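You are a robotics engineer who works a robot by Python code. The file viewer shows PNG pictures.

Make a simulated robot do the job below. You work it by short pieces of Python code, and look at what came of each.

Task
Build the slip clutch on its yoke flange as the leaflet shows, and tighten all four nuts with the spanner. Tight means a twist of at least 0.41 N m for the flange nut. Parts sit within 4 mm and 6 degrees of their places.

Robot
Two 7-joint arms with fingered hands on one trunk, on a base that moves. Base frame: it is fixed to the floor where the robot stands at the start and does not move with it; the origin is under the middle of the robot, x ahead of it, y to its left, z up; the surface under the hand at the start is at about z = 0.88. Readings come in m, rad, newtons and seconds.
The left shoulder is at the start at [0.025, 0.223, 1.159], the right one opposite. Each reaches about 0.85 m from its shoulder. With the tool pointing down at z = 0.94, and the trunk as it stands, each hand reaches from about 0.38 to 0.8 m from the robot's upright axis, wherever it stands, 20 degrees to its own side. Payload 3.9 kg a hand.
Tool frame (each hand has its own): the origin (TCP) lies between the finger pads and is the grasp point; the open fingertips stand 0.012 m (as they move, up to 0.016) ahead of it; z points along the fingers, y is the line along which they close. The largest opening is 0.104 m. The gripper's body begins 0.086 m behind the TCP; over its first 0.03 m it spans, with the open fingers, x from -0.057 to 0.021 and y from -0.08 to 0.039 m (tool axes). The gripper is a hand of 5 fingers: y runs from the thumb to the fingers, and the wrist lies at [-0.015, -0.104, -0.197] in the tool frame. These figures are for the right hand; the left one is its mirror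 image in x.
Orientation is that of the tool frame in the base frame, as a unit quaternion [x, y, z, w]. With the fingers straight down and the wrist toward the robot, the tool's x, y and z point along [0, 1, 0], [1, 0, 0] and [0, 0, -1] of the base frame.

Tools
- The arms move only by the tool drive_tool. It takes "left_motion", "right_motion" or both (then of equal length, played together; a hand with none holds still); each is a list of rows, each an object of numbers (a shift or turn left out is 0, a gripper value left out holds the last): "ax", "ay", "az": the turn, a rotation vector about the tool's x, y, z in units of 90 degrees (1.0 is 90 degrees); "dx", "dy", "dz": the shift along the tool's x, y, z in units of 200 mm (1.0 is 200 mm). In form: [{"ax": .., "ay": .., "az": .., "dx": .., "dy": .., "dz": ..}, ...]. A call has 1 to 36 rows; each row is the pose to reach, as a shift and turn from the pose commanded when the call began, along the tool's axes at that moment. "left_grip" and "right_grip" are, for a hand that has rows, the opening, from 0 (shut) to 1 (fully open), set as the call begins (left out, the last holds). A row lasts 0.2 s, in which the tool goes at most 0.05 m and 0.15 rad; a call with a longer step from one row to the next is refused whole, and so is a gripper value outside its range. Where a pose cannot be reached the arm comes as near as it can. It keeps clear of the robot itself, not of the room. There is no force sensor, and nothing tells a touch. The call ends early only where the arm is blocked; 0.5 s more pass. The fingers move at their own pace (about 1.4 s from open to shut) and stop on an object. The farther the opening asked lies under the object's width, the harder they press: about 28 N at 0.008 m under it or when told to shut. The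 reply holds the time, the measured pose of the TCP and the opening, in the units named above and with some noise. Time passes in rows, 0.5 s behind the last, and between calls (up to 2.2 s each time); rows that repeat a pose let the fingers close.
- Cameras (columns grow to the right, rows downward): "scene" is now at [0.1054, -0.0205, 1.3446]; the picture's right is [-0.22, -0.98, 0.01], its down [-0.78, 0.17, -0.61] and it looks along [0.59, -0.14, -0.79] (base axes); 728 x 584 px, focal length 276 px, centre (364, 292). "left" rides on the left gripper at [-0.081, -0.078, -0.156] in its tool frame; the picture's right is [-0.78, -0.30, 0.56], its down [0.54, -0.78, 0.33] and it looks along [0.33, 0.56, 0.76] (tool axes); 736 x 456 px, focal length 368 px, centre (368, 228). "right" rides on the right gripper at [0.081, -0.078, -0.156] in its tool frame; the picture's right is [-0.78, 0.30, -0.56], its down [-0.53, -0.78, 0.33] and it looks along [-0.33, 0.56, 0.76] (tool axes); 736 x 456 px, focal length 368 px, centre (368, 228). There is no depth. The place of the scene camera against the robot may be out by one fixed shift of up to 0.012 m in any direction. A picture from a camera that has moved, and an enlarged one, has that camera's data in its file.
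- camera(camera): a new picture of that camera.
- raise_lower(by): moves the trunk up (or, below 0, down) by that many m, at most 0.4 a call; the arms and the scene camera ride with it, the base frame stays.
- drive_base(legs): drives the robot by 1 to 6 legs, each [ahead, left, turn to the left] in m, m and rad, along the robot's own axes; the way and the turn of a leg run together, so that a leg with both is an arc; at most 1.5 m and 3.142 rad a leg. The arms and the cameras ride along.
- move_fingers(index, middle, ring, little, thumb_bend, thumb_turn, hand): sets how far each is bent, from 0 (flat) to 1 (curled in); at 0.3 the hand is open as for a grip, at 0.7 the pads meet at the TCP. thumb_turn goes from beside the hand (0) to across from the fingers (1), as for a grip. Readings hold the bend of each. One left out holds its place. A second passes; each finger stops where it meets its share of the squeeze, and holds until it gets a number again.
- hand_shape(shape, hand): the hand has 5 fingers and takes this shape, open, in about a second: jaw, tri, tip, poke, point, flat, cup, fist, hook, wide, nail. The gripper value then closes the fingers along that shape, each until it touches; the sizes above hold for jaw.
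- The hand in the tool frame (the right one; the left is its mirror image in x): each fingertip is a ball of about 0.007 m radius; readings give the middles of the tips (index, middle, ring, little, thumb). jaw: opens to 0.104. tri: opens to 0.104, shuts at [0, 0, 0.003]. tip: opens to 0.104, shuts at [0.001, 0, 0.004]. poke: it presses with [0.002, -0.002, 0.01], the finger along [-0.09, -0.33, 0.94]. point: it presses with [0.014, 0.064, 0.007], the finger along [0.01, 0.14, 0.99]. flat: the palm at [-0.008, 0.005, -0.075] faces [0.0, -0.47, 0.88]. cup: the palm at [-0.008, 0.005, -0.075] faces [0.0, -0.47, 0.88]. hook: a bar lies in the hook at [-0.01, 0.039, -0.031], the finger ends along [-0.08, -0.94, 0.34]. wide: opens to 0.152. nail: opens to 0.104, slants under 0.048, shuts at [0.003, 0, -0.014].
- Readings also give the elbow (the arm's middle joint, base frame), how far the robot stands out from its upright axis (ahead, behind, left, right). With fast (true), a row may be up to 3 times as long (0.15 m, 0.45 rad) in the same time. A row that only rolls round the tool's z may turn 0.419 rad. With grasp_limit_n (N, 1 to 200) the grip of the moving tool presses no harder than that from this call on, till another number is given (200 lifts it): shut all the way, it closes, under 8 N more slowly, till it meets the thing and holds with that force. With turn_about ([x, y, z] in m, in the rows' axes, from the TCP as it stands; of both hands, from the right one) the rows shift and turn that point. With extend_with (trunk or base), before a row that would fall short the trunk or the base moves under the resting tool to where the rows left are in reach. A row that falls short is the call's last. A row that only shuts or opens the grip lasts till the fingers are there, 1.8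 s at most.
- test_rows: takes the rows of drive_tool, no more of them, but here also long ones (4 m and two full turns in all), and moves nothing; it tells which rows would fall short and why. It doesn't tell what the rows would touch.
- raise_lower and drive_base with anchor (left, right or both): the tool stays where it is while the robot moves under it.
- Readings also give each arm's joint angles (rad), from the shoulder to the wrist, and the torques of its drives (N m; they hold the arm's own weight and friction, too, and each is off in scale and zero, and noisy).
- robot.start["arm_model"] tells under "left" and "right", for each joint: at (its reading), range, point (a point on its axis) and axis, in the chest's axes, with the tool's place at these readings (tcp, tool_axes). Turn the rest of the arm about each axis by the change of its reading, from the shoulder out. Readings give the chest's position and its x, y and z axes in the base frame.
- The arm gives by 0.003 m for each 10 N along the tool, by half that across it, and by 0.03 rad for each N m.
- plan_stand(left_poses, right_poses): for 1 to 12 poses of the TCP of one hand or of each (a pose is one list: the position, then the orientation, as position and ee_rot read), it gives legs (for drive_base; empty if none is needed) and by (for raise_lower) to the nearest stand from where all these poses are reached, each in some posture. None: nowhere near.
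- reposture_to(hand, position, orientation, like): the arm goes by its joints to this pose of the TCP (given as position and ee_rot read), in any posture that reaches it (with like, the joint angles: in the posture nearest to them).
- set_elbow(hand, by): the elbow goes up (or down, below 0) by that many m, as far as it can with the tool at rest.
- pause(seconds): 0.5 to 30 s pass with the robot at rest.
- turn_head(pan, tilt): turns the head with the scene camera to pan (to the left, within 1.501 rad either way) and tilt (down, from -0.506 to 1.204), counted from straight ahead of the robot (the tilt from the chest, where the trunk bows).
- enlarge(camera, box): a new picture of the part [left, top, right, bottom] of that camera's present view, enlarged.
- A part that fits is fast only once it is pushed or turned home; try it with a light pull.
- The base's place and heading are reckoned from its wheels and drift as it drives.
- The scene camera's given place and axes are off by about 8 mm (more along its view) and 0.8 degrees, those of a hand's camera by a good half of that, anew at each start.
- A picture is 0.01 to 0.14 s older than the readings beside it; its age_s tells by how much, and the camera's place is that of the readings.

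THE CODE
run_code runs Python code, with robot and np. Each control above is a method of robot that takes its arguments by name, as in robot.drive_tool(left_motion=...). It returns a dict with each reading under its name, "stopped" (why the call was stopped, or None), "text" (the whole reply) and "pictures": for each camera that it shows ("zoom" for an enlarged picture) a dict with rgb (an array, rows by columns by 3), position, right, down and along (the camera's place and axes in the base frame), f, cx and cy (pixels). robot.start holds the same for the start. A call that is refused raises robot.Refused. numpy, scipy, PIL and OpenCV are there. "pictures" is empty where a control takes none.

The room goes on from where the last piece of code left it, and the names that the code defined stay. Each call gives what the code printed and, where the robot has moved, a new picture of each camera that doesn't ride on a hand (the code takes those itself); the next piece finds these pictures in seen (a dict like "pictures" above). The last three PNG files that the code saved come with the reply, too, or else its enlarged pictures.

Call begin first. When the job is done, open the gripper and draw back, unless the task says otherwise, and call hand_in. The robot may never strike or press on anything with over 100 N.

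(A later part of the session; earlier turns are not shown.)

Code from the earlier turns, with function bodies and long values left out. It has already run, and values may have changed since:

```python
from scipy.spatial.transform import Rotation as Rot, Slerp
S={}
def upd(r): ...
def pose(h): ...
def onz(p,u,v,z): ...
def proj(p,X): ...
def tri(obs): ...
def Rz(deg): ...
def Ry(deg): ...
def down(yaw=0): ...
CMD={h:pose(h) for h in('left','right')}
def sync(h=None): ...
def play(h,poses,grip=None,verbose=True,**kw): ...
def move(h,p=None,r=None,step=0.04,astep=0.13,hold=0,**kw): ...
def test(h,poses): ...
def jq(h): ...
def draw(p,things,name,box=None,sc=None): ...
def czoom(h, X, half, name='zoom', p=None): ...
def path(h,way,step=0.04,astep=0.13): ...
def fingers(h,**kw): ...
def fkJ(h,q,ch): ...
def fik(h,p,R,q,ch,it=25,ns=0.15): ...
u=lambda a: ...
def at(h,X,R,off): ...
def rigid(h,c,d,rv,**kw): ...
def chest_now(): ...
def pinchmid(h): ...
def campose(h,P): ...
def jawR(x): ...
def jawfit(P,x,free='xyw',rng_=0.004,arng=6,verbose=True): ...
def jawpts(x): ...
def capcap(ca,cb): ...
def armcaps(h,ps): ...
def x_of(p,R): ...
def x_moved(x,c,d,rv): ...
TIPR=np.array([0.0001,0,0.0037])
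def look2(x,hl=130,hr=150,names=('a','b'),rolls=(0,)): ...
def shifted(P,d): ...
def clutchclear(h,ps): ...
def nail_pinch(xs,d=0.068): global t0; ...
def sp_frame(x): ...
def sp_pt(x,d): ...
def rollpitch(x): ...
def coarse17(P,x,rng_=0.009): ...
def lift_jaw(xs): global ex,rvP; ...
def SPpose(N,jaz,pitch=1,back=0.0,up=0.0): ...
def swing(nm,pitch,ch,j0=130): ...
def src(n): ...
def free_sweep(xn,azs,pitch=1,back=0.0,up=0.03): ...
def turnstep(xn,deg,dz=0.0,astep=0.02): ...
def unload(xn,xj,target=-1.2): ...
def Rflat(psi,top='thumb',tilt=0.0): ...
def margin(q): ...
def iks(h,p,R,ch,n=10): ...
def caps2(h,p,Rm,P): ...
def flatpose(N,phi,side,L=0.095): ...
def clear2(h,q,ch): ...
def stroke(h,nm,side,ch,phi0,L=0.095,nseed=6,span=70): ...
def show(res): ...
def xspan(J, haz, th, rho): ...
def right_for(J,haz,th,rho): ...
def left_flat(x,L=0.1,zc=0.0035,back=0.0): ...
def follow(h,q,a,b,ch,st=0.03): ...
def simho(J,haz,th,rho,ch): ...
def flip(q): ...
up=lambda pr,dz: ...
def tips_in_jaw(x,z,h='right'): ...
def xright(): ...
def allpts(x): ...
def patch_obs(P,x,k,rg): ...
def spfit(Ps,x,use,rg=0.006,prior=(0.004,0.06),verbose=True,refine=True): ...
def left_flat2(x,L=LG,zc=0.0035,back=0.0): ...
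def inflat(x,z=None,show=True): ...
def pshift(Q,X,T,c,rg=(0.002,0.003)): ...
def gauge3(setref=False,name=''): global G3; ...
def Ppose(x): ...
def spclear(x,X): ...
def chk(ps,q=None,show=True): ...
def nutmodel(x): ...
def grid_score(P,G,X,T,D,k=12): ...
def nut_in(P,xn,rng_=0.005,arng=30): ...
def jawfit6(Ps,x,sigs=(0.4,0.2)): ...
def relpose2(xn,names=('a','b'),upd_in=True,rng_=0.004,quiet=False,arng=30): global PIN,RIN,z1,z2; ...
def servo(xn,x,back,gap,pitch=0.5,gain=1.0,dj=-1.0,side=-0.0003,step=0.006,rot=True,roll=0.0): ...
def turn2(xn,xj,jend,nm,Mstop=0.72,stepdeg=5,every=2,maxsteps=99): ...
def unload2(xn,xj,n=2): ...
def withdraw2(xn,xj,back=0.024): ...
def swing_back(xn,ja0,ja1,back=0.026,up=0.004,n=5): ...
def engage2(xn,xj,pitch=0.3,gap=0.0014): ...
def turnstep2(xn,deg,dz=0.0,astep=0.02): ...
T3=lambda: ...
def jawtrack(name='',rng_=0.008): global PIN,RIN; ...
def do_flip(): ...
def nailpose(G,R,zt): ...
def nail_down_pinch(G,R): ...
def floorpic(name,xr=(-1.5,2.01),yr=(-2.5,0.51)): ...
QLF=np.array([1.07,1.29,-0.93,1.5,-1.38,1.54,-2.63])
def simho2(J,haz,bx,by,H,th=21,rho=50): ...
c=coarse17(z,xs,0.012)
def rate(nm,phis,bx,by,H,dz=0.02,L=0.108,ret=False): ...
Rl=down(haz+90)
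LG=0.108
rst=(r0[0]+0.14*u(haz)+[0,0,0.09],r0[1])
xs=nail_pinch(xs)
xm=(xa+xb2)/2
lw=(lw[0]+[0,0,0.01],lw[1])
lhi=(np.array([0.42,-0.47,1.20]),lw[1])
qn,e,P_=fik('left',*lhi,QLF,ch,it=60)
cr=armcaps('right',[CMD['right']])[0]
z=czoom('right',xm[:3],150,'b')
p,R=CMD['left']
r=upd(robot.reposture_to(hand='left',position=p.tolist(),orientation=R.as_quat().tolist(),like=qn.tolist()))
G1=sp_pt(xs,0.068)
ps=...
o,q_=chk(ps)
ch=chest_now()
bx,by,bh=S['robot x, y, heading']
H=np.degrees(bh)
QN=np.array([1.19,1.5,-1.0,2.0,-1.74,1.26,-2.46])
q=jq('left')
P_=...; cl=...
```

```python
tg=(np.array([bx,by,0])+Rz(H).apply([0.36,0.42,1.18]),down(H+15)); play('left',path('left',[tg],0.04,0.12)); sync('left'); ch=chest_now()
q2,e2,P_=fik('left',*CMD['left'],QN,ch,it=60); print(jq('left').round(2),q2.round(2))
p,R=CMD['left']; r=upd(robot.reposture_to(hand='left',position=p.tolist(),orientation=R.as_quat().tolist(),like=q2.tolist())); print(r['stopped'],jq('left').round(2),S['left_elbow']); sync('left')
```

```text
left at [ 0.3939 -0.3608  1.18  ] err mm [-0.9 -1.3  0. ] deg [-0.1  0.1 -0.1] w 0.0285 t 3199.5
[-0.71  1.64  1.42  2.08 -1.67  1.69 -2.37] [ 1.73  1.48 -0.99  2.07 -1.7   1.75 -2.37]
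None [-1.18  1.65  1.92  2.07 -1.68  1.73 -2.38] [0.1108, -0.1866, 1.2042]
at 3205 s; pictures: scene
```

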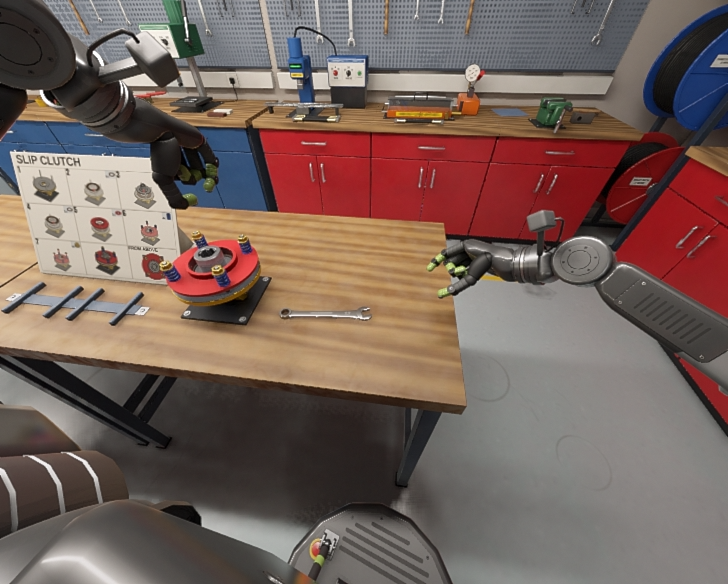

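```python
print([l for l in r['text'].split('\n') if not l.startswith(('left_','right_'))])
tg=(np.array([bx,by,0])+Rz(H).apply([0.27,0.45,1.12]),down(H+15)); ps=path('left',[tg],0.03,0.12); print(test('left',ps)[:80]); play('left',ps); print(jq('left').round(2),S['left_elbow'])
r=upd(robot.set_elbow(hand='left',by=-0.1)); print(r['stopped'],jq('left').round(2),S['left_elbow']); sync('left')
```

```text
['t: 3204.8', 'trunk travel left (down, up): [-0.299, 0.092]', 'robot x, y, heading: [-0.0193, -0.7264, -0.137]', 'stands out: [0.598, 0.369, 0.617, 0.432]', 'chest position: [-0.0412, -0.7199, 1.1825]', 'chest axes: [[0.9902, -0.135, -0.0345], [0.135, 0.9908, -0.0015], [0.0344, -0.0032, 0.9994]]', 'head pan, tilt: [0.4, 0.75]']
every row is in reach
left fingertips at the last pose, as now bent (base frame)
left at [ 0.3082 -0.3174  1.1195] err mm [-1.5  0.1 -0.5] deg [-0.1  0.1 -0. ] w 0.0285 t 3206.2
[-0.8   1.25  1.57  2.32 -1.67  1.73 -2.52] [0.0106, -0.1817, 1.1294]
None [-0.18  1.2   1.11  2.32 -1.76  1.96 -2.56] [0.0563, -0.1958, 1.0808]
at 3208 s; pictures: scene
```

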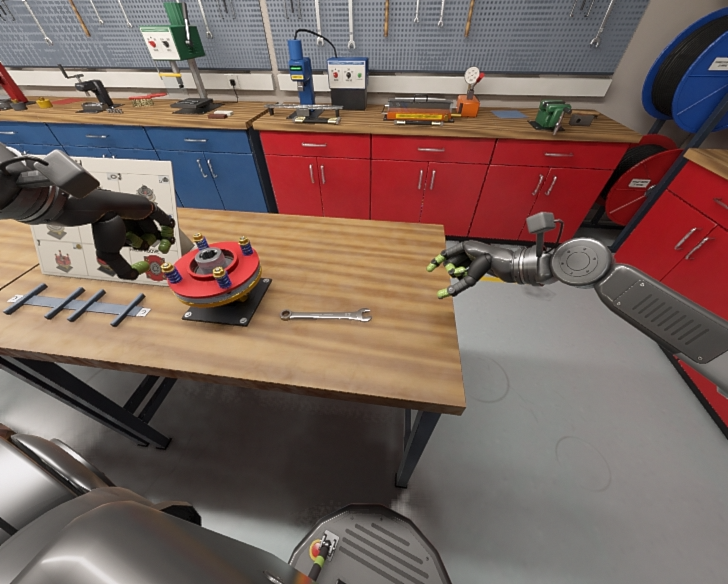

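```python
ps=path('left',[(np.array([0.33,-0.44,1.03]),Rl),(np.array([0.40,-0.51,0.97]),Rl),(np.r_[G1[:2],0.94],Rl)],0.03,0.1); o,q_=chk(ps); print(q_.round(2),clutchclear('left',ps).min())
play('left',ps[:6]); print(jq('left').round(2),S['left_elbow']); play('left',ps[6:]); print(jq('left').round(2),S['left_elbow']); sync('left')
z=czoom('left',xs[:3],130,''); c=coarse17(z,xs,0.015); print(c); xs[:3]=onz(z,*proj(z,c[1]),0.8865); xs=jawfit(z,xs,'xyw',rng_=0.002,arng=12); draw(z,[jawpts(xs)],'a',sc=1);
```

```text
err 34.9 margin 0.00 clutch 0.077 leaflet 0.298 table 0.048 spanner-leaflet 0.285
[-0.88  2.39  0.58  2.17 -2.2   1.02 -1.2 ] 0.073
STOPPED None | err [-0.0042  0.0495  0.0349] [ 0.0013  0.0016 -0.0394]
t: 3209.1
left_position: [0.3258, -0.3905, 1.0649]
left_ee_rot: [0.64, 0.768, 0.0, -0.001]
left_width: 0.0285
left_shape: nail
left_bend: [0.7, 0.93, 0.95, 0.96, 0.5, 1.0]
left_fingertips: [[-0.0015, 0.0226, -0.0136], [0.0091, -0.0036, -0.0481], [0.0253, -0.007, -0.0555], [0.0361, -0.0083, -0.0618], [-0.0022, -0.0222, -0.0153]]
left_joint angles: [-0.405, 1.335, 0.946, 2.513, -1.878, 1.719, -2.157]
left_joint torques: [4.37, 9.42, 5.07, -1.64, -0.54, -0.51, 0.05]
left_elbow: [0.0576, -0.1838, 1.1255]
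left hand out of reach, approached as far as the arm can: row 4 (row 4: joint 4 at its end (1 
[-0.4   1.34  0.95  2.51 -1.88  1.72 -2.16] [0.0576, -0.1838, 1.1255]
Traceback (most recent call last):
  File "code438", line 2, in <module>
    play('left',ps[:6]); print(jq('left').round(2),S['left_elbow']); play('left',ps[6:]); print(jq('left').round(2),S['left_elbow']); sync('left')
                                                                     ~~~~^^^^^^^^^^^^^^^
  File "code5", line 27, in play
    r=upd(robot.drive_tool(**a,**kw))
          ~~~~~~~~~~~~~~~~^^^^^^^^^^
Refused: row 1 steps farther than a row can; nothing moved
at 3209 s; pictures: scene
```

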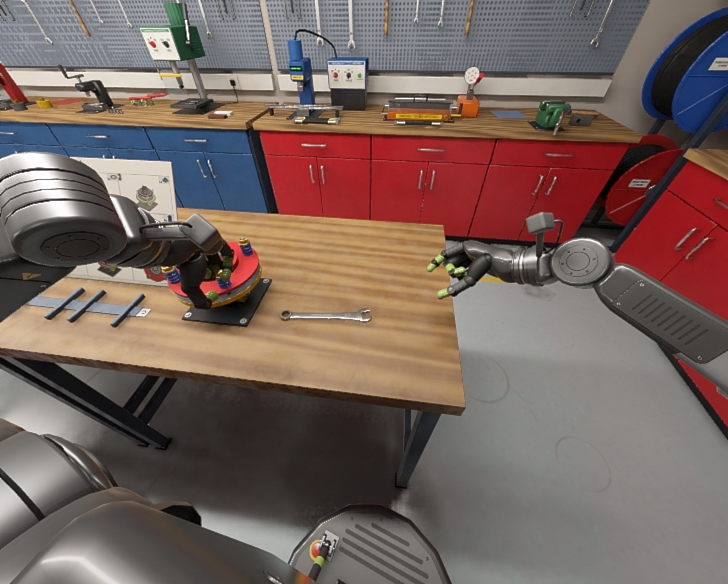

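```python
r=upd(robot.set_elbow(hand='left',by=-0.06)); sync('left'); print(jq('left').round(2),S['left_elbow'])
for tg in [(np.array([0.39,-0.42,1.06]),down(5)),(np.array([0.44,-0.47,1.02]),down(5))]:
    ps=path('left',[tg],0.03,0.1); t=test('left',ps); print(t[:60],clutchclear('left',ps).min()); assert t.startswith('every')
    play('left',ps); print(jq('left').round(2),S['left_elbow'])
    if jq('left')[1]>1.4 and jq('left')[0]<0.6: r=upd(robot.set_elbow(hand='left',by=-0.05)); sync('left'); print(jq('left').round(2),S['left_elbow'])
```

```text
[ 0.09  1.17  0.58  2.51 -1.95  1.94 -2.24] [0.0922, -0.2063, 1.0672]
every row is in reach
left fingertips at the last pose, as n 0.08
left at [ 0.3887 -0.4195  1.0616] err mm [-1.3  0.5  1.6] deg [0.2 0.4 0.4] w 0.0285 t 3211.4
[ 0.07  1.7   0.21  2.35 -1.86  1.33 -2.07] [0.0859, -0.1877, 1.2297]
[-0.43  1.62  0.77  2.35 -1.88  1.43 -2.1 ] [0.0994, -0.1869, 1.1971]
every row is in reach
left fingertips at the last pose, as n 0.1
left at [ 0.44   -0.4697  1.0216] err mm [0.  0.3 1.6] deg [ 0.1  0.3 -0.1] w 0.0285 t 3214.8
[-0.63  1.95  0.7   2.24 -1.97  1.16 -1.84] [0.1609, -0.2192, 1.2721]
[-1.    1.85  1.15  2.25 -2.01  1.31 -1.91] [0.1677, -0.2095, 1.2213]
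at 3216 s; pictures: scene
```

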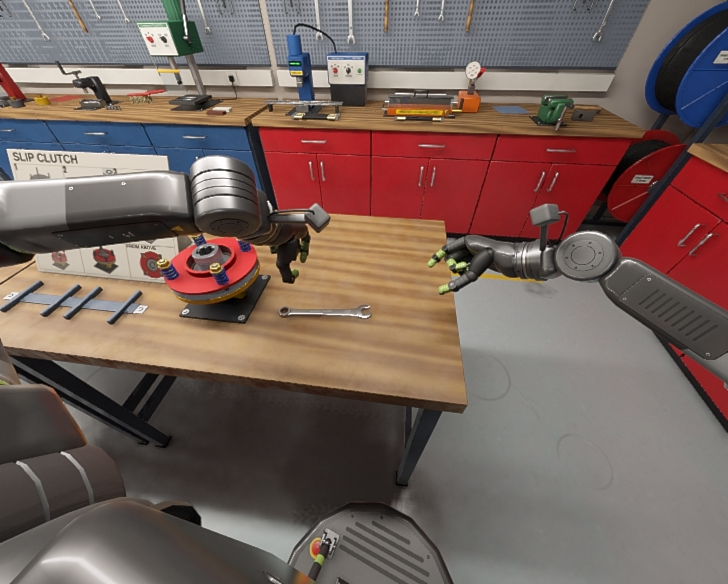

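```python
WR=np.array([0.015,-0.104,-0.197]); RF=lambda a,l,z_: np.array([bx,by,0])+Rz(H).apply([a,l,z_])
def go(tgs,step=0.035):
    ps=path('left',tgs,step,0.12); t=test('left',ps); o,q_=chk(ps,show=False); print(t[:22],'clutch %.3f leaflet %.3f'%(o[:,2].min(),o[:,3].min()),end=' '); assert t.startswith('every') and o[:,2].min()>0.02 and o[:,3].min()>0.04
    play('left',ps,verbose=False); print(jq('left').round(2),S['left_elbow'])
def elb(by):
    r=upd(robot.set_elbow(hand='left',by=by)); sync('left'); print('elbow',jq('left').round(2),S['left_elbow'])
go([(RF(0.38,0.38,1.12),down(H+15)),(RF(0.27,0.46,1.12),down(H+15))]); elb(-0.1)
W=CMD['left'][0]+CMD['left'][1].apply(WR); Rt=Rot.from_rotvec(np.radians(-40)*u(H+15+90))*down(H+15); print(Rt.apply([0,0,1]))
go([(W-[0,0,0.08]-Rt.apply(WR),Rt)]); elb(-0.12)
```

```text
every row is in reach
 clutch 0.086 leaflet 0.284 [-0.64  1.25  1.48  2.28 -1.67  1.8  -2.56] [0.0203, -0.1838, 1.1072]
elbow [-0.1   1.19  1.07  2.28 -1.76  2.   -2.6 ] [0.0645, -0.1983, 1.0706]
[ 0.6378  0.08   -0.766 ]
every row is in reach
 clutch 0.099 leaflet 0.229 [-0.19  0.93  1.    2.38 -2.26  1.27 -2.75] [0.0359, -0.2327, 0.998]
elbow [ 0.22  0.73  0.88  2.38 -2.33  1.55 -2.99] [0.1117, -0.2811, 0.9441]
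at 3223 s; pictures: scene
```

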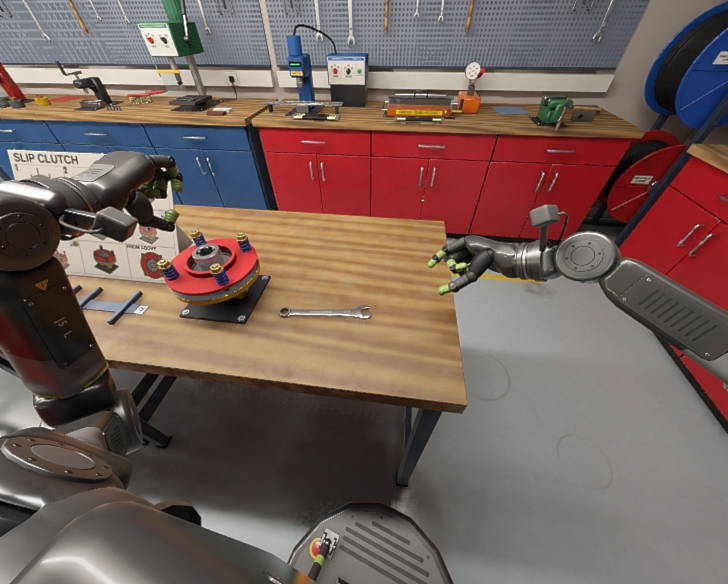

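```python
elb(0.05)
W=CMD['left'][0]+CMD['left'][1].apply(WR); print(W)
Rt2=Rot.from_rotvec(np.radians(-35)*u(H+25+90))*down(H+25)
for Wt in ([0.28,-0.36,1.24],[0.34,-0.44,1.21]):
    go([(np.array(Wt)-Rt2.apply(WR),Rt2)])
```

```text
elbow [-0.19  0.93  1.01  2.38 -2.26  1.28 -2.75] [0.0342, -0.2293, 0.9959]
[ 0.2055 -0.3035  1.2346]
every row is in reach
 clutch 0.100 leaflet 0.214 [-0.05  1.28  0.55  2.29 -2.54  1.34 -2.23] [0.081, -0.1906, 1.0889]
every row is in reach
 clutch 0.095 leaflet 0.228 [-0.38  2.01  0.38  2.22 -2.64  1.15 -1.37] [0.143, -0.2257, 1.2967]
at 3226 s; pictures: scene
```

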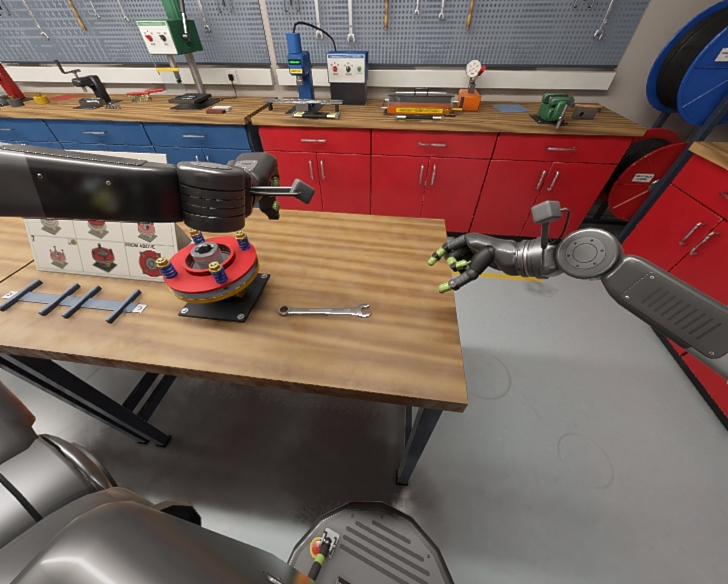

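```python
go([(np.array([0.28,-0.36,1.24])-Rt2.apply(WR),Rt2),(np.array([0.245,-0.335,1.24])-Rt2.apply(WR),Rt2)])
for Wt in ([0.245,-0.335,1.24],[0.275,-0.355,1.24],[0.30,-0.375,1.24],[0.32,-0.40,1.235]):
    if jq('left')[1]>1.5 : print('over'); break
    if np.linalg.norm(np.array(Wt)-Rt2.apply(WR)-CMD['left'][0])>0.005: go([(np.array(Wt)-Rt2.apply(WR),Rt2)])
    dz=1.03-S['left_elbow'][2]
    if dz<-0.01: elb(float(dz))
```

```text
every row is in reach
 clutch 0.094 leaflet 0.210 [-0.12  1.09  0.77  2.35 -2.48  1.4  -2.46] [0.0615, -0.2109, 1.0345]
every row is in reach
 clutch 0.097 leaflet 0.210 [-0.05  1.23  0.57  2.31 -2.54  1.35 -2.29] [0.0753, -0.194, 1.0781]
elbow [ 0.18  1.08  0.47  2.3  -2.57  1.46 -2.45] [0.1055, -0.2172, 1.0299]
every row is in reach
 clutch 0.106 leaflet 0.219 [ 0.32  1.16  0.22  2.27 -2.63  1.44 -2.32] [0.1224, -0.2129, 1.0588]
elbow [ 0.38  1.04  0.24  2.27 -2.67  1.5  -2.44] [0.1397, -0.2346, 1.0316]
every row is in reach
 clutch 0.105 leaflet 0.236 [ 0.51  1.01  0.06  2.24 -2.73  1.53 -2.4 ] [0.1592, -0.2397, 1.0323]
at 3233 s; pictures: scene
```

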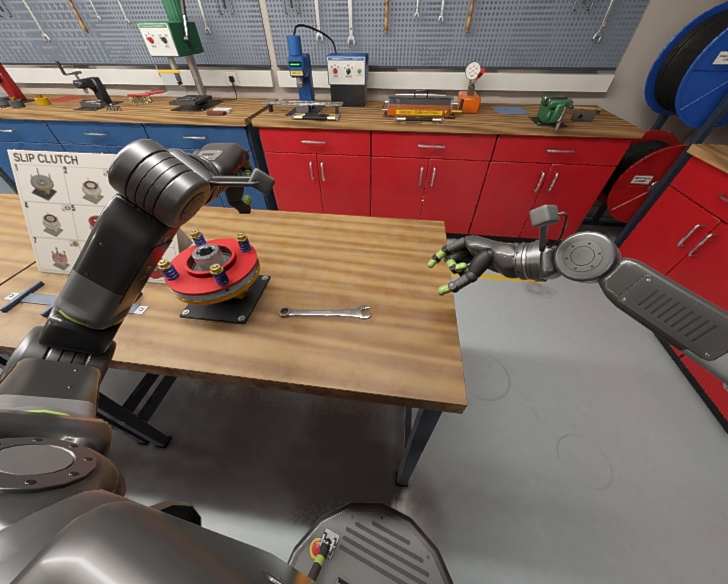

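```python
Rt3=Rot.from_rotvec(np.radians(-18)*u(H+22+90))*down(H+22)
go([(np.array([0.345,-0.45,1.21])-Rt3.apply(WR),Rt3)]); assert jq('left')[1]<1.45
go([(np.r_[G1[:2]+[0,0.02],0.985],Rl)]); assert jq('left')[1]<1.5
go([(np.r_[G1[:2],0.94],Rl)]); sync('left')
z=czoom('left',xs[:3],130,''); c=coarse17(z,xs,0.015); print(c); xs[:3]=onz(z,*proj(z,c[1]),0.8865); xs=jawfit(z,xs,'xyw',rng_=0.002,arng=12); draw(z,[jawpts(xs)],'a',sc=1);
```

```text
every row is in reach
 clutch 0.085 leaflet 0.250 [ 0.69  1.   -0.29  2.21 -2.6   1.68 -2.24] [0.1906, -0.2516, 1.0406]
every row is in reach
 clutch 0.089 leaflet 0.287 [ 0.97  0.97 -0.77  2.21 -2.37  1.8  -1.93] [0.2287, -0.2685, 1.0706]
every row is in reach
 clutch 0.091 leaflet 0.274 [ 0.9   0.93 -0.85  2.19 -2.49  1.74 -1.88] [0.2275, -0.2765, 1.0479]
(np.float64(0.6004549724253414), array([ 0.4844, -0.5909,  0.8941]))
jaw [ 0.4882 -0.5897  0.8865] az -60.7 tilt [0. 0.] score 0.621
at 3237 s; pictures: scene, a.png
```

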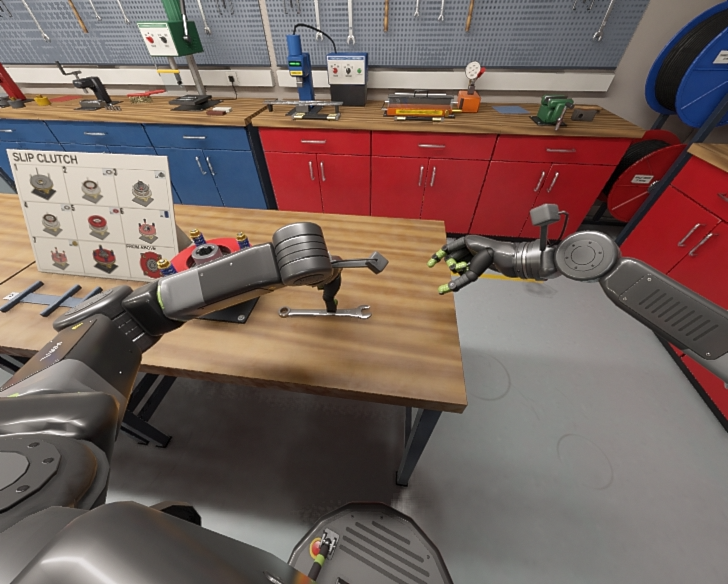

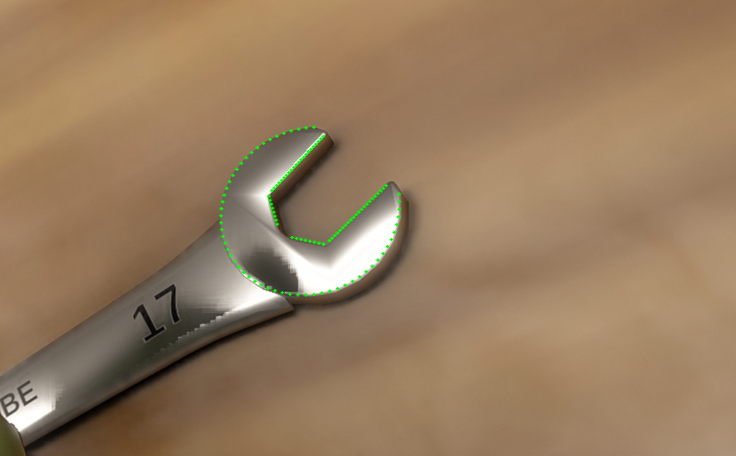

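```python
elb(0.08); assert jq('left')[1]<1.4
xs=nail_pinch(xs); print(S['left_width'],jq('left').round(2),S['left_elbow']); assert S['left_width']>0.009
xa,xb2,z1,z2=lift_jaw(xs); print(S['left_width'])
```

```text
elbow [ 1.29  1.04 -1.33  2.19 -2.36  1.57 -1.68] [0.2347, -0.2551, 1.1214]
clutch clearance 0.102
jaw [ 0.4889 -0.59    0.8865] az -59.2 tilt [0. 0.] score 0.596
err [-0.0014 -0.0013 -0.0152]
[ 0.4661 -0.5249  0.8891] [ 0.2 -0.2 -0.2]
[ 0.4674 -0.5251  0.8884] [ 0.8 -0.2  0.7]
[ 0.4675 -0.5251  0.8884] [ 0.7 -0.6  2.2]
left at [ 0.4647 -0.5235  0.8727] err mm [-1.6 -0.4 -1.1] deg [ 0.1  0.3 -0.1] w 0.0152 t 3245.1
0.0152 [ 1.16  1.02 -1.4   2.1  -2.52  1.44 -1.64] [0.2323, -0.2587, 1.0974]
left at [ 0.464  -0.5209  0.899 ] err mm [-0.5  1.4 -1.4] deg [ 0.1 -0.  -0. ] w 0.0102 t 3248.1
(np.float64(0.087), (5, 7))
jaw [ 0.4843 -0.5874  0.9253] az -60.6 pitch,roll,haz [10.3, 1.4, -76.9] diff [-2.4 -0.1 -0.2] score 0.642
0.0102
at 3250 s; pictures: scene, a.png, b.png
```

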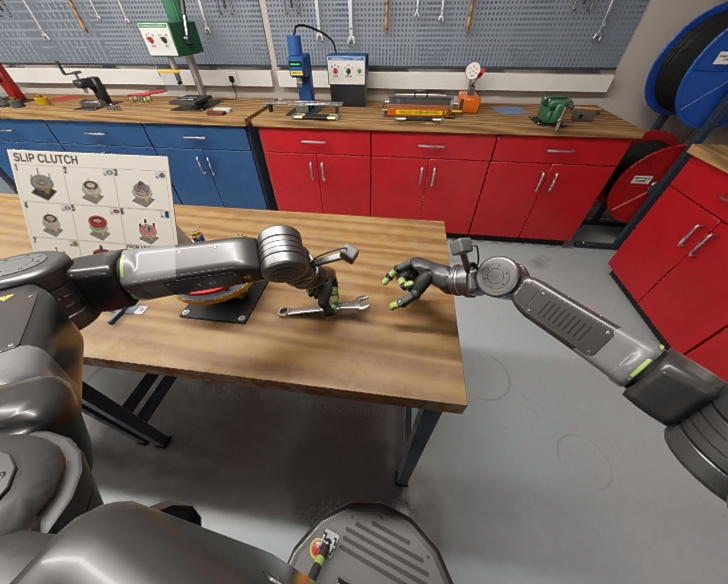

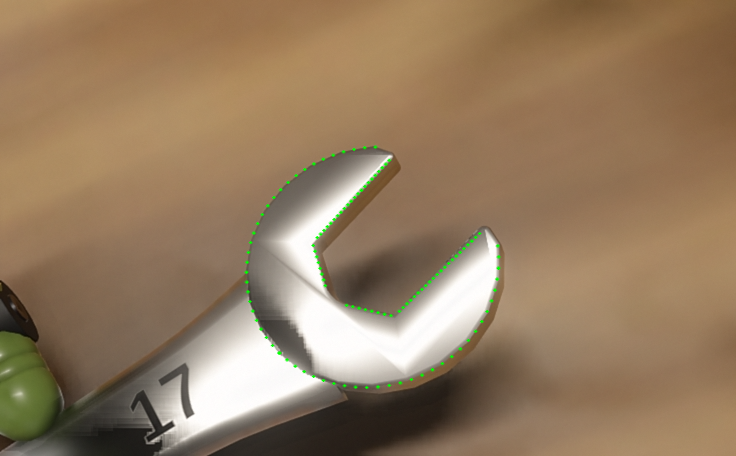

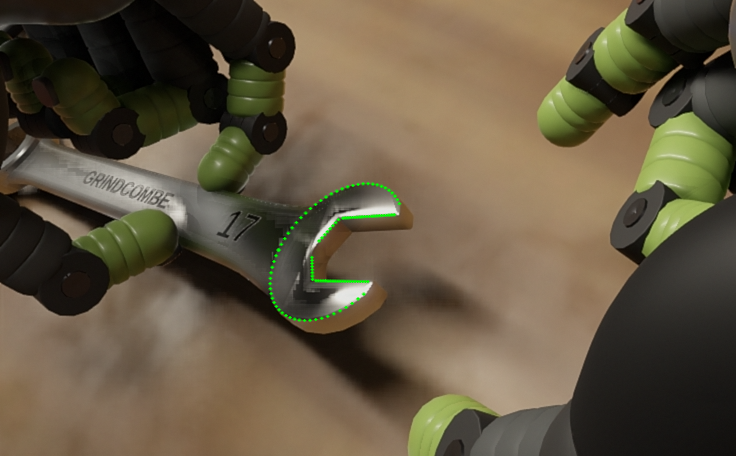

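```python
xm=(xa+xb2)/2; a_,b_,n_=sp_frame(xm); hz=rollpitch(xm)[2]; RR=down(hz+99)*Ry(52); exh=u(hz)
Hc=xb2[:3]+jawR(xb2).apply([-0.0046,0,-0.0046]); off=pose('right')[0]-CMD['right'][0]
ps=path('right',[(at('right',Hc+0.035*exh+[0,0,0.006],RR,TIPR)-off,RR),(at('right',Hc+0.01*exh+[0,0,0.001],RR,TIPR)-off,RR)],0.015); play('right',ps,grip=0.56,verbose=False)
xa,xb2,z1,z2=look2(xm,names=('','')); pc,Rc=campose('right',z2); d=xb2[:3]+jawR(xb2).apply([-0.0046,0,-0.0046])-(pc+Rc.apply(TIPR)); print(d.round(4))
move('right',CMD['right'][0]+d,step=0.008,grip=0.44,verbose=False)
def ballring(P,c,r=0.007):
    v=c-np.array(P['position']); v/=np.linalg.norm(v); e1=np.cross(v,[0,0,1.0]); e1/=np.linalg.norm(e1); e2=np.cross(v,e1); t=np.radians(np.arange(0,360,8)); return c+r*(np.cos(t)[:,None]*e1+np.sin(t)[:,None]*e2)
def tie_look(x):
    xa,xb2,z1,z2=look2(x,names=('','')); pc,Rc=campose('right',z2); T=pc+Rc.apply(np.array(S['right_fingertips'])[[0,4]])
    draw(z1,[jawpts(xa),np.vstack([ballring(z1,c) for c in T])],'a',sc=1.4); draw(z2,[jawpts(xb2),np.vstack([ballring(z2,c) for c in T])],'b',sc=1.4); print(tips_in_jaw(xb2,z2)[[0,4]]); return xa,xb2,z1,z2,T
xa,xb2,z1,z2,T=tie_look((xa+xb2)/2)
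```

```text
jaw [ 0.4852 -0.5869  0.9251] az -60.3 pitch,roll,haz [10.0, 0.9, -76.6] diff [-1.3  0.1 -0.2] score 0.635
[-0.0001  0.011  -0.0028]
jaw [ 0.4847 -0.587   0.9249] az -60.5 pitch,roll,haz [9.8, 1.1, -76.8] diff [-1.7  0.5  0. ] score 0.635
[[ -1.5  27.1  -4. ]
 [ -7.4 -29.9  -3.9]]
at 3252 s; pictures: scene, a.png, b.png
```

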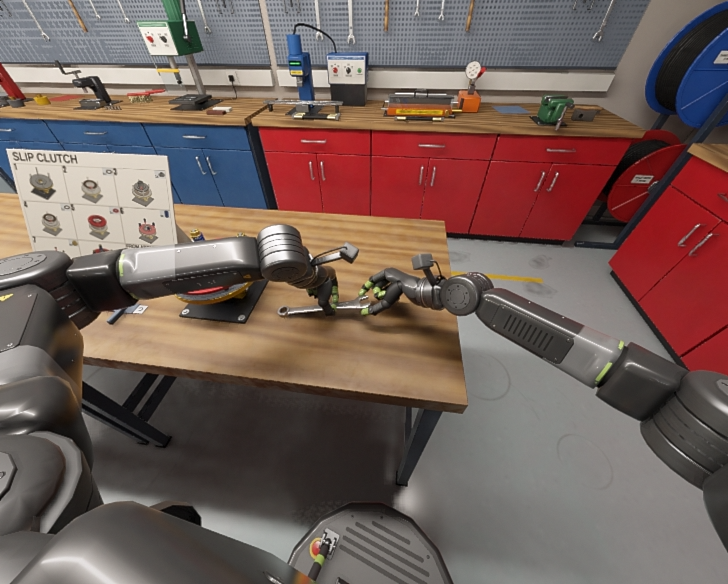

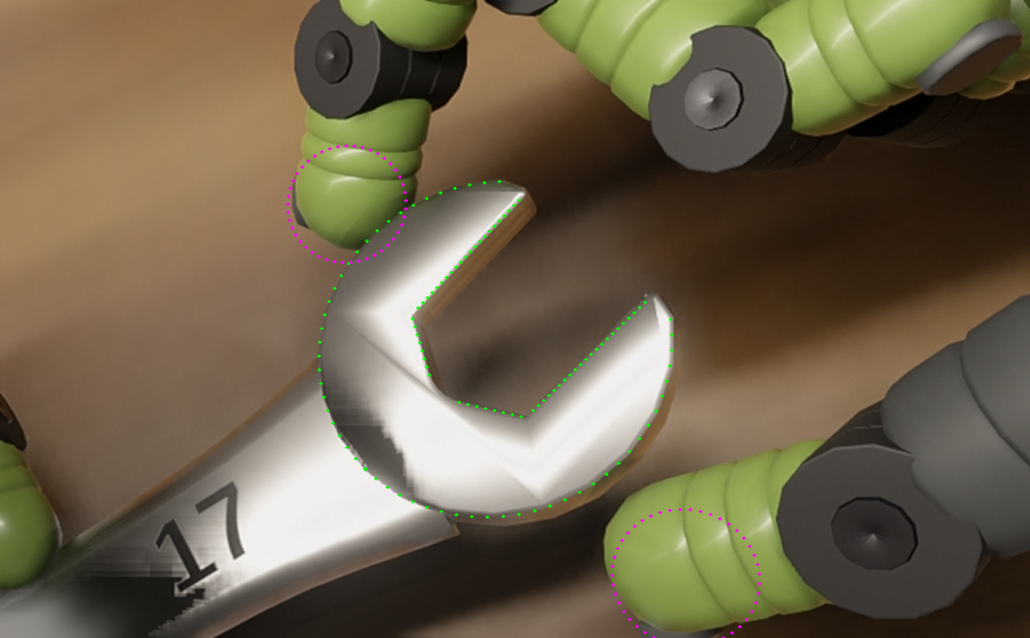

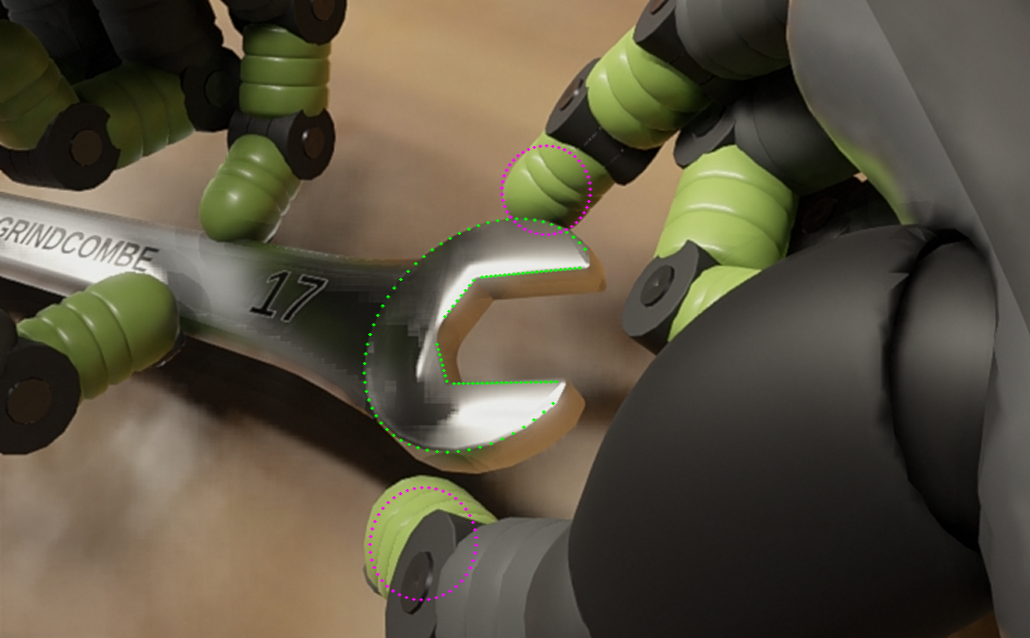

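```python
z2s=shifted(z2,xa[:3]-xb2[:3])
for nm,ul,ur in [('index',(356,190),(547,192)),('thumb',(680,560),(420,533))]:
    X,e=tri([(z1,ul[0]/1.4,ul[1]/1.4),(z2s,ur[0]/1.4,ur[1]/1.4)]); print(nm,(jawR(xa).inv().apply(X-xa[:3])*1000).round(1),np.round(e,1).ravel())
```

```text
index [-0.8 26.  -3.3] [-0.1 -0.2 -0.   0.1]
thumb [ -7.6 -29.4  -2.7] [-1.1 -2.1 -0.9  1.7]
at 3252 s; pictures: none, as the robot has not moved
```

```python
move('right',CMD['right'][0]+jawR(xa).apply([0,0.0015,-0.0011]),step=0.003,verbose=False)
play('right',[CMD['right']]*2,grip=0.0,grasp_limit_n=8,verbose=False); print(S['right_width'])
xa,xb2,z1,z2,T=tie_look((xa+xb2)/2)
```

```text
0.0349
jaw [ 0.4847 -0.5871  0.9217] az -59.0 pitch,roll,haz [9.1, 0.5, -75.3] diff [ 0.1 -0.2 -0.1] score 0.628
[[ -1.4  25.   -3.6]
 [ -7.4 -24.2  -3.7]]
at 3254 s; pictures: scene, a.png, b.png
```

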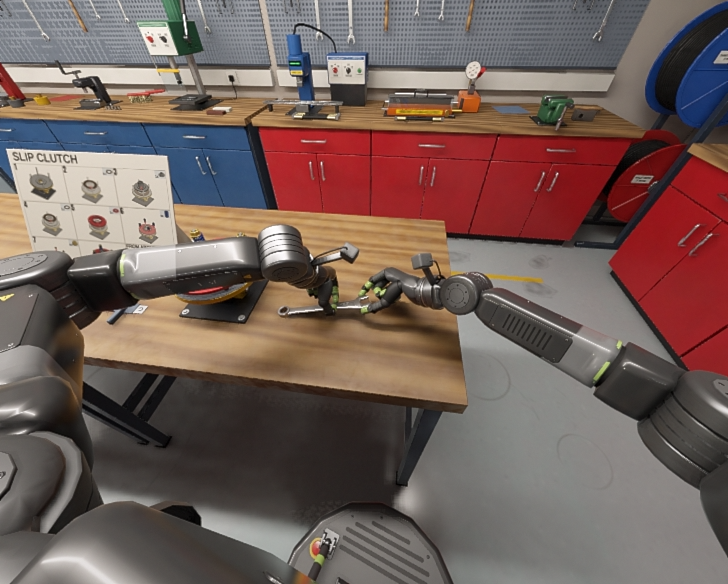

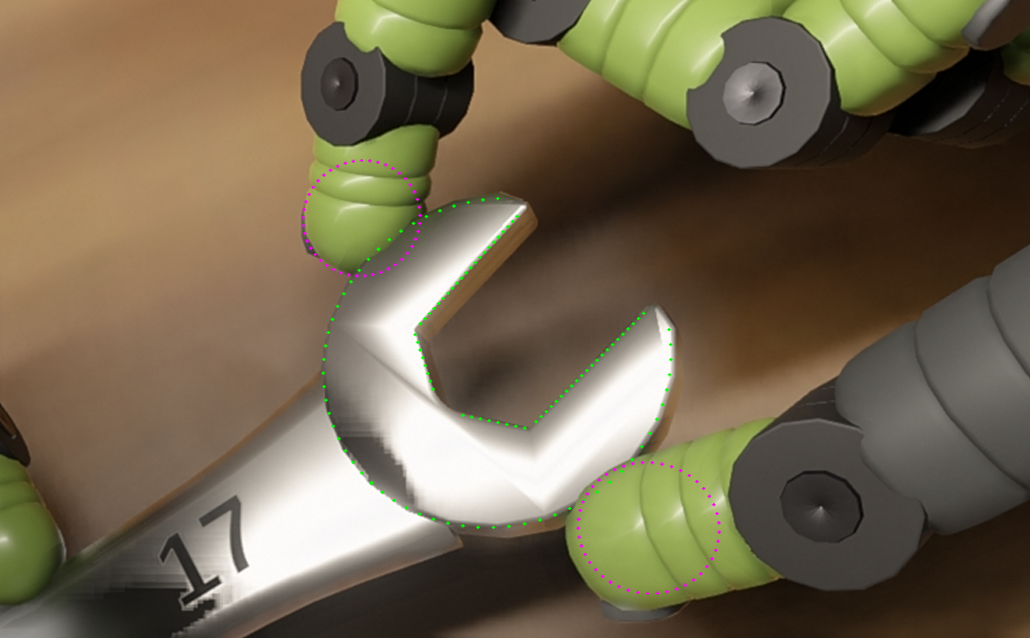

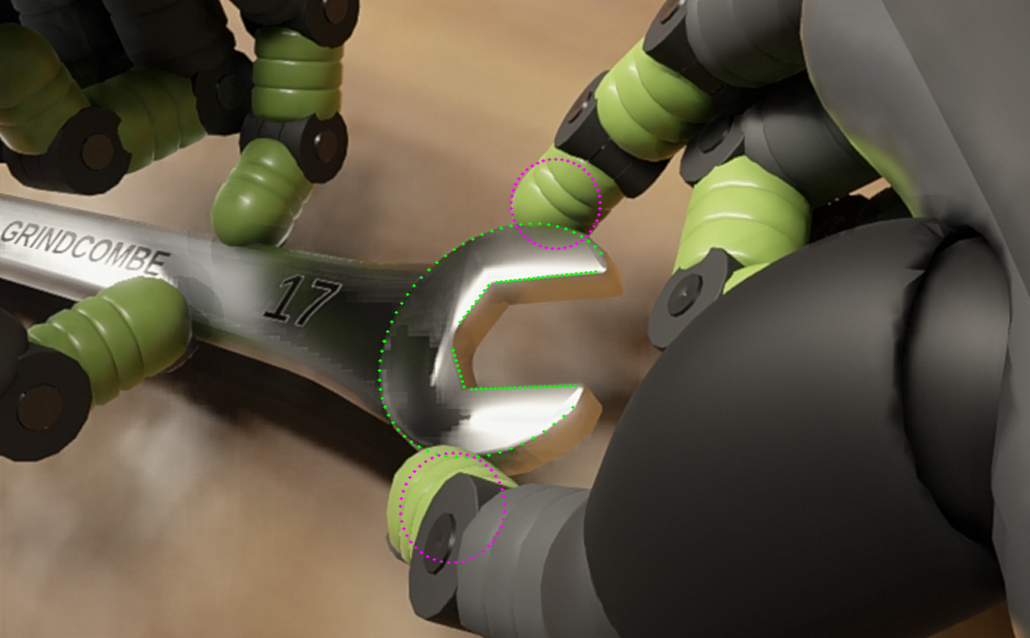

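```python
fingers('right',little=1.0)
play('left',[CMD['left']],grip=0.33,verbose=False); move('left',CMD['left'][0]+[0,0,0.035],step=0.012,verbose=False)
xa,xb2,z1,z2=look2((xa+xb2)/2,names=('','')); print(tips_in_jaw(xb2,z2)[[0,4]],S['right_width'])
xm=(xa+xb2)/2; hz=rollpitch(xm)[2]; pc,Rc=campose('right',z2); JIN=(Rc.inv().apply(xb2[:3]-pc),Rc.inv()*jawR(xb2))
xg=xspan(xs[:2],hz,21,50); lw=left_flat2(xg,L=LG,back=0.06); lw=(lw[0]+[0,0,0.01],lw[1])
ps=path('left',[(CMD['left'][0]+[0,0.02,0.05],CMD['left'][1]),lw],0.03,0.13); print(len(ps),clutchclear('left',ps).min(),test('left',ps)[:30])
play('left',ps[:2],verbose=False); upd(robot.hand_shape(shape='tri',hand='left')); play('left',ps[2:],grip=0.28); print(jq('left').round(2),S['right_width'])
z=czoom('right',xm[:3],150,''); draw(z,[jawpts(x_of(campose('right',z)[0]+campose('right',z)[1].apply(JIN[0]),campose('right',z)[1]*JIN[1]))],'b',sc=1.2);
```

```text
jaw [ 0.4852 -0.5873  0.9213] az -59.5 pitch,roll,haz [9.1, 0.9, -75.8] diff [-0.7 -0.  -0.3] score 0.633
[[ -1.6  24.8  -3.3]
 [ -7.1 -24.5  -3.1]] 0.034
7 0.063 every row is in reach
left fin
left at [ 0.4921 -0.4532  0.9699] err mm [ 0.5 -0.7 -1.2] deg [-0.1  0.4 -0.4] w 0.0323 t 3261.5
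[ 1.34  1.08 -1.18  1.4  -1.4   1.51 -2.48] 0.034
at 3261 s; pictures: scene, b.png
```

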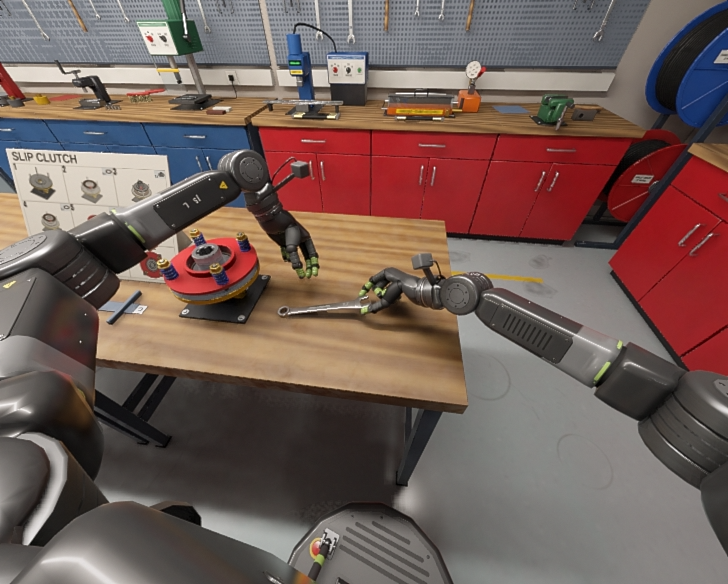

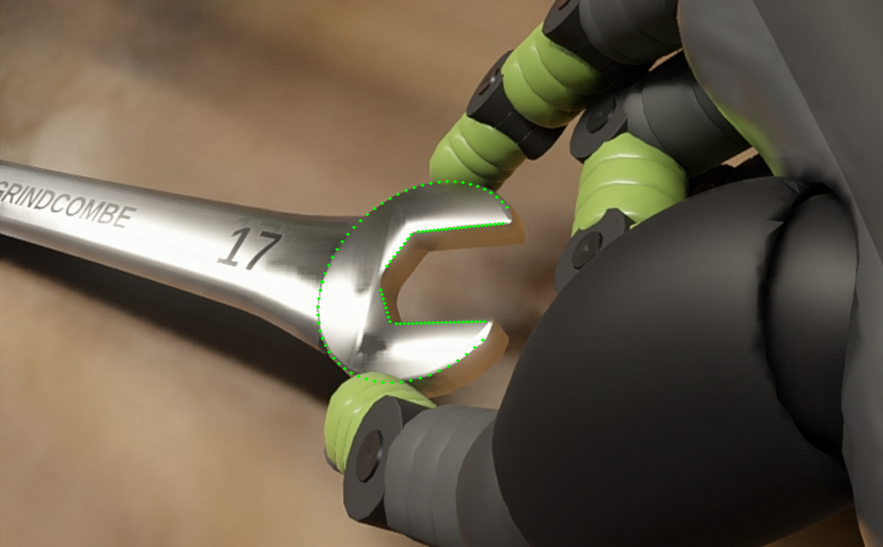

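```python
exh=u(hz); PIV=np.r_[sp_pt(xm,0.197)[:2],0.882]; rv1=np.radians(11.5)*np.cross(exh,[0,0,1.0])
rigid('right',PIV,np.zeros(3),rv1,step=0.007,astep=0.04,verbose=False)
cH=pinchmid('right'); ax=cH-(PIV+[0,0,0.004]); ax/=np.linalg.norm(ax)
p,R=CMD['right']; c=cH+(p-pose('right')[0]); ps=[]
for t in np.linspace(0,1,11)[1:]:
    Rr=Rot.from_rotvec(np.radians(49)*t*ax); ps.append((Rr.apply(p-c)+c,Rr*R))
cs,q_,_=armcaps('right',ps); print(clear2('right',q_,chest_now())[:3]); t=test('right',ps); assert t.startswith('every'),t
play('right',ps); print(S['right_width']); x1=xright()
# the ring end rests on the table: correct the pitch about the pinch
a_,b_,n_=sp_frame(x1); ring=sp_pt(x1,0.19); dz=0.880+0.0135*abs(b_[2])+0.005*abs(n_[2])-ring[2]; x1=x_moved(x1,pinchmid('right'),np.zeros(3),b_*dz/0.185/n_[2]); print(dz,sp_pt(x1,0.19),rollpitch(x1))
l1=left_flat2(x1,L=LG,back=0.035); play('left',path('left',[l1],0.012,0.08))
zl=czoom('left',sp_pt(x1,0.06),170,''); zr=czoom('right',sp_pt(x1,0.07),150,'')
draw(zl,[allpts(x1)],'a',sc=1.3); draw(zr,[allpts(x1)],'b',sc=1.3);
```

```text
(np.float64(0.2274585270011733), np.float64(0.4736371716398229), np.float64(0.05596763274596428))
right at [ 0.482  -0.576   0.9569] err mm [ 1.2 -1.6 -0.3] deg [0.  0.  0.1] w 0.034 t 3265.6
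0.034
0.0028409772724519167 [ 0.4313 -0.406   0.8928] (np.float64(18.7), np.float64(46.1), np.float64(-73.7))
left at [ 0.474  -0.4649  0.9448] err mm [-0.4 -0.3 -2. ] deg [-0.2 -0.2 -0.5] w 0.0302 t 3266.5
at 3267 s; pictures: scene, a.png, b.png
```

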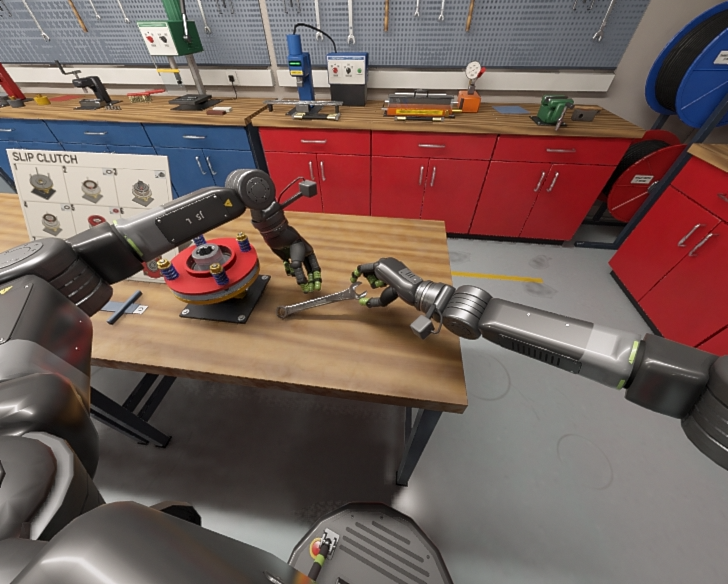

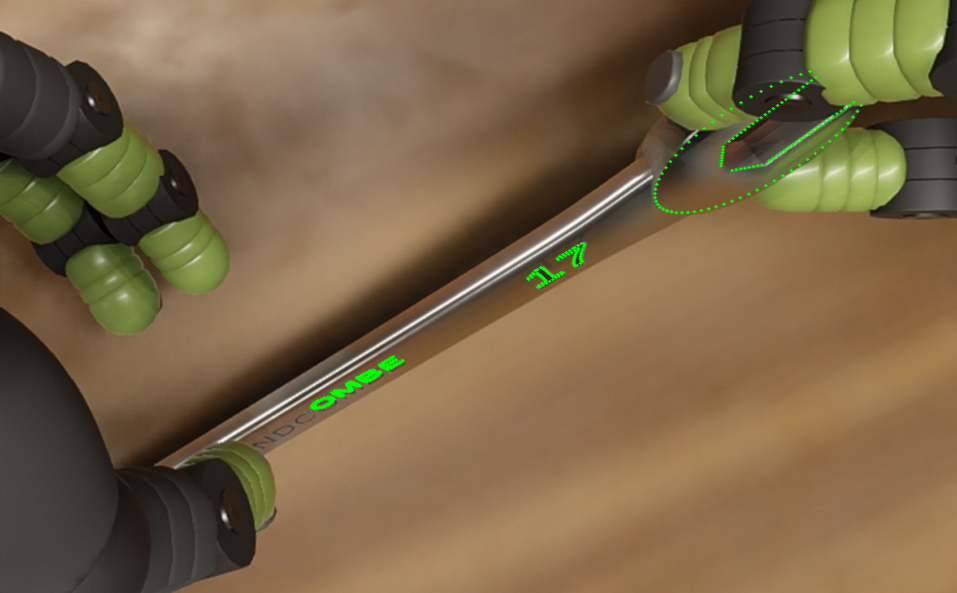

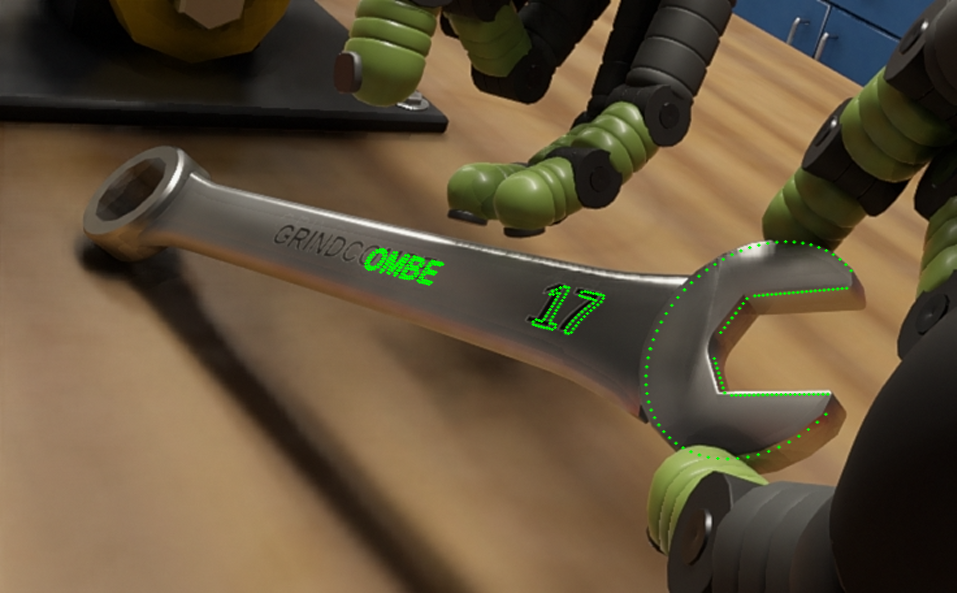

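```python
l2=left_flat2(x1,L=LG,zc=0.002); off=pose('left')[0]-CMD['left'][0]
play('left',path('left',[(l2[0]-0.5*off,l2[1])],0.012,0.08))
zl=czoom('left',sp_pt(x1,0.085),90,''); zr=czoom('right',sp_pt(x1,0.10),70,'')
pcl,Rcl=campose('left',zl); T=pcl+Rcl.apply(np.array(S['left_fingertips'])[[0,1,4]])
draw(zl,[np.vstack([ballring(zl,c) for c in T])],'a',sc=1.3); draw(zr,[np.vstack([ballring(zr,c) for c in T])],'b',sc=1.3); print(T3())
```

```text
left at [ 0.4542 -0.4814  0.9199] err mm [-0.2 -1.8 -1.6] deg [-0.2 -0.  -0.4] w 0.0302 t 3267.6
[ -8.5  20.9   3.5   8.7  22.2   4.3   0.3 -22.6   3.3]
at 3268 s; pictures: scene, a.png, b.png
```

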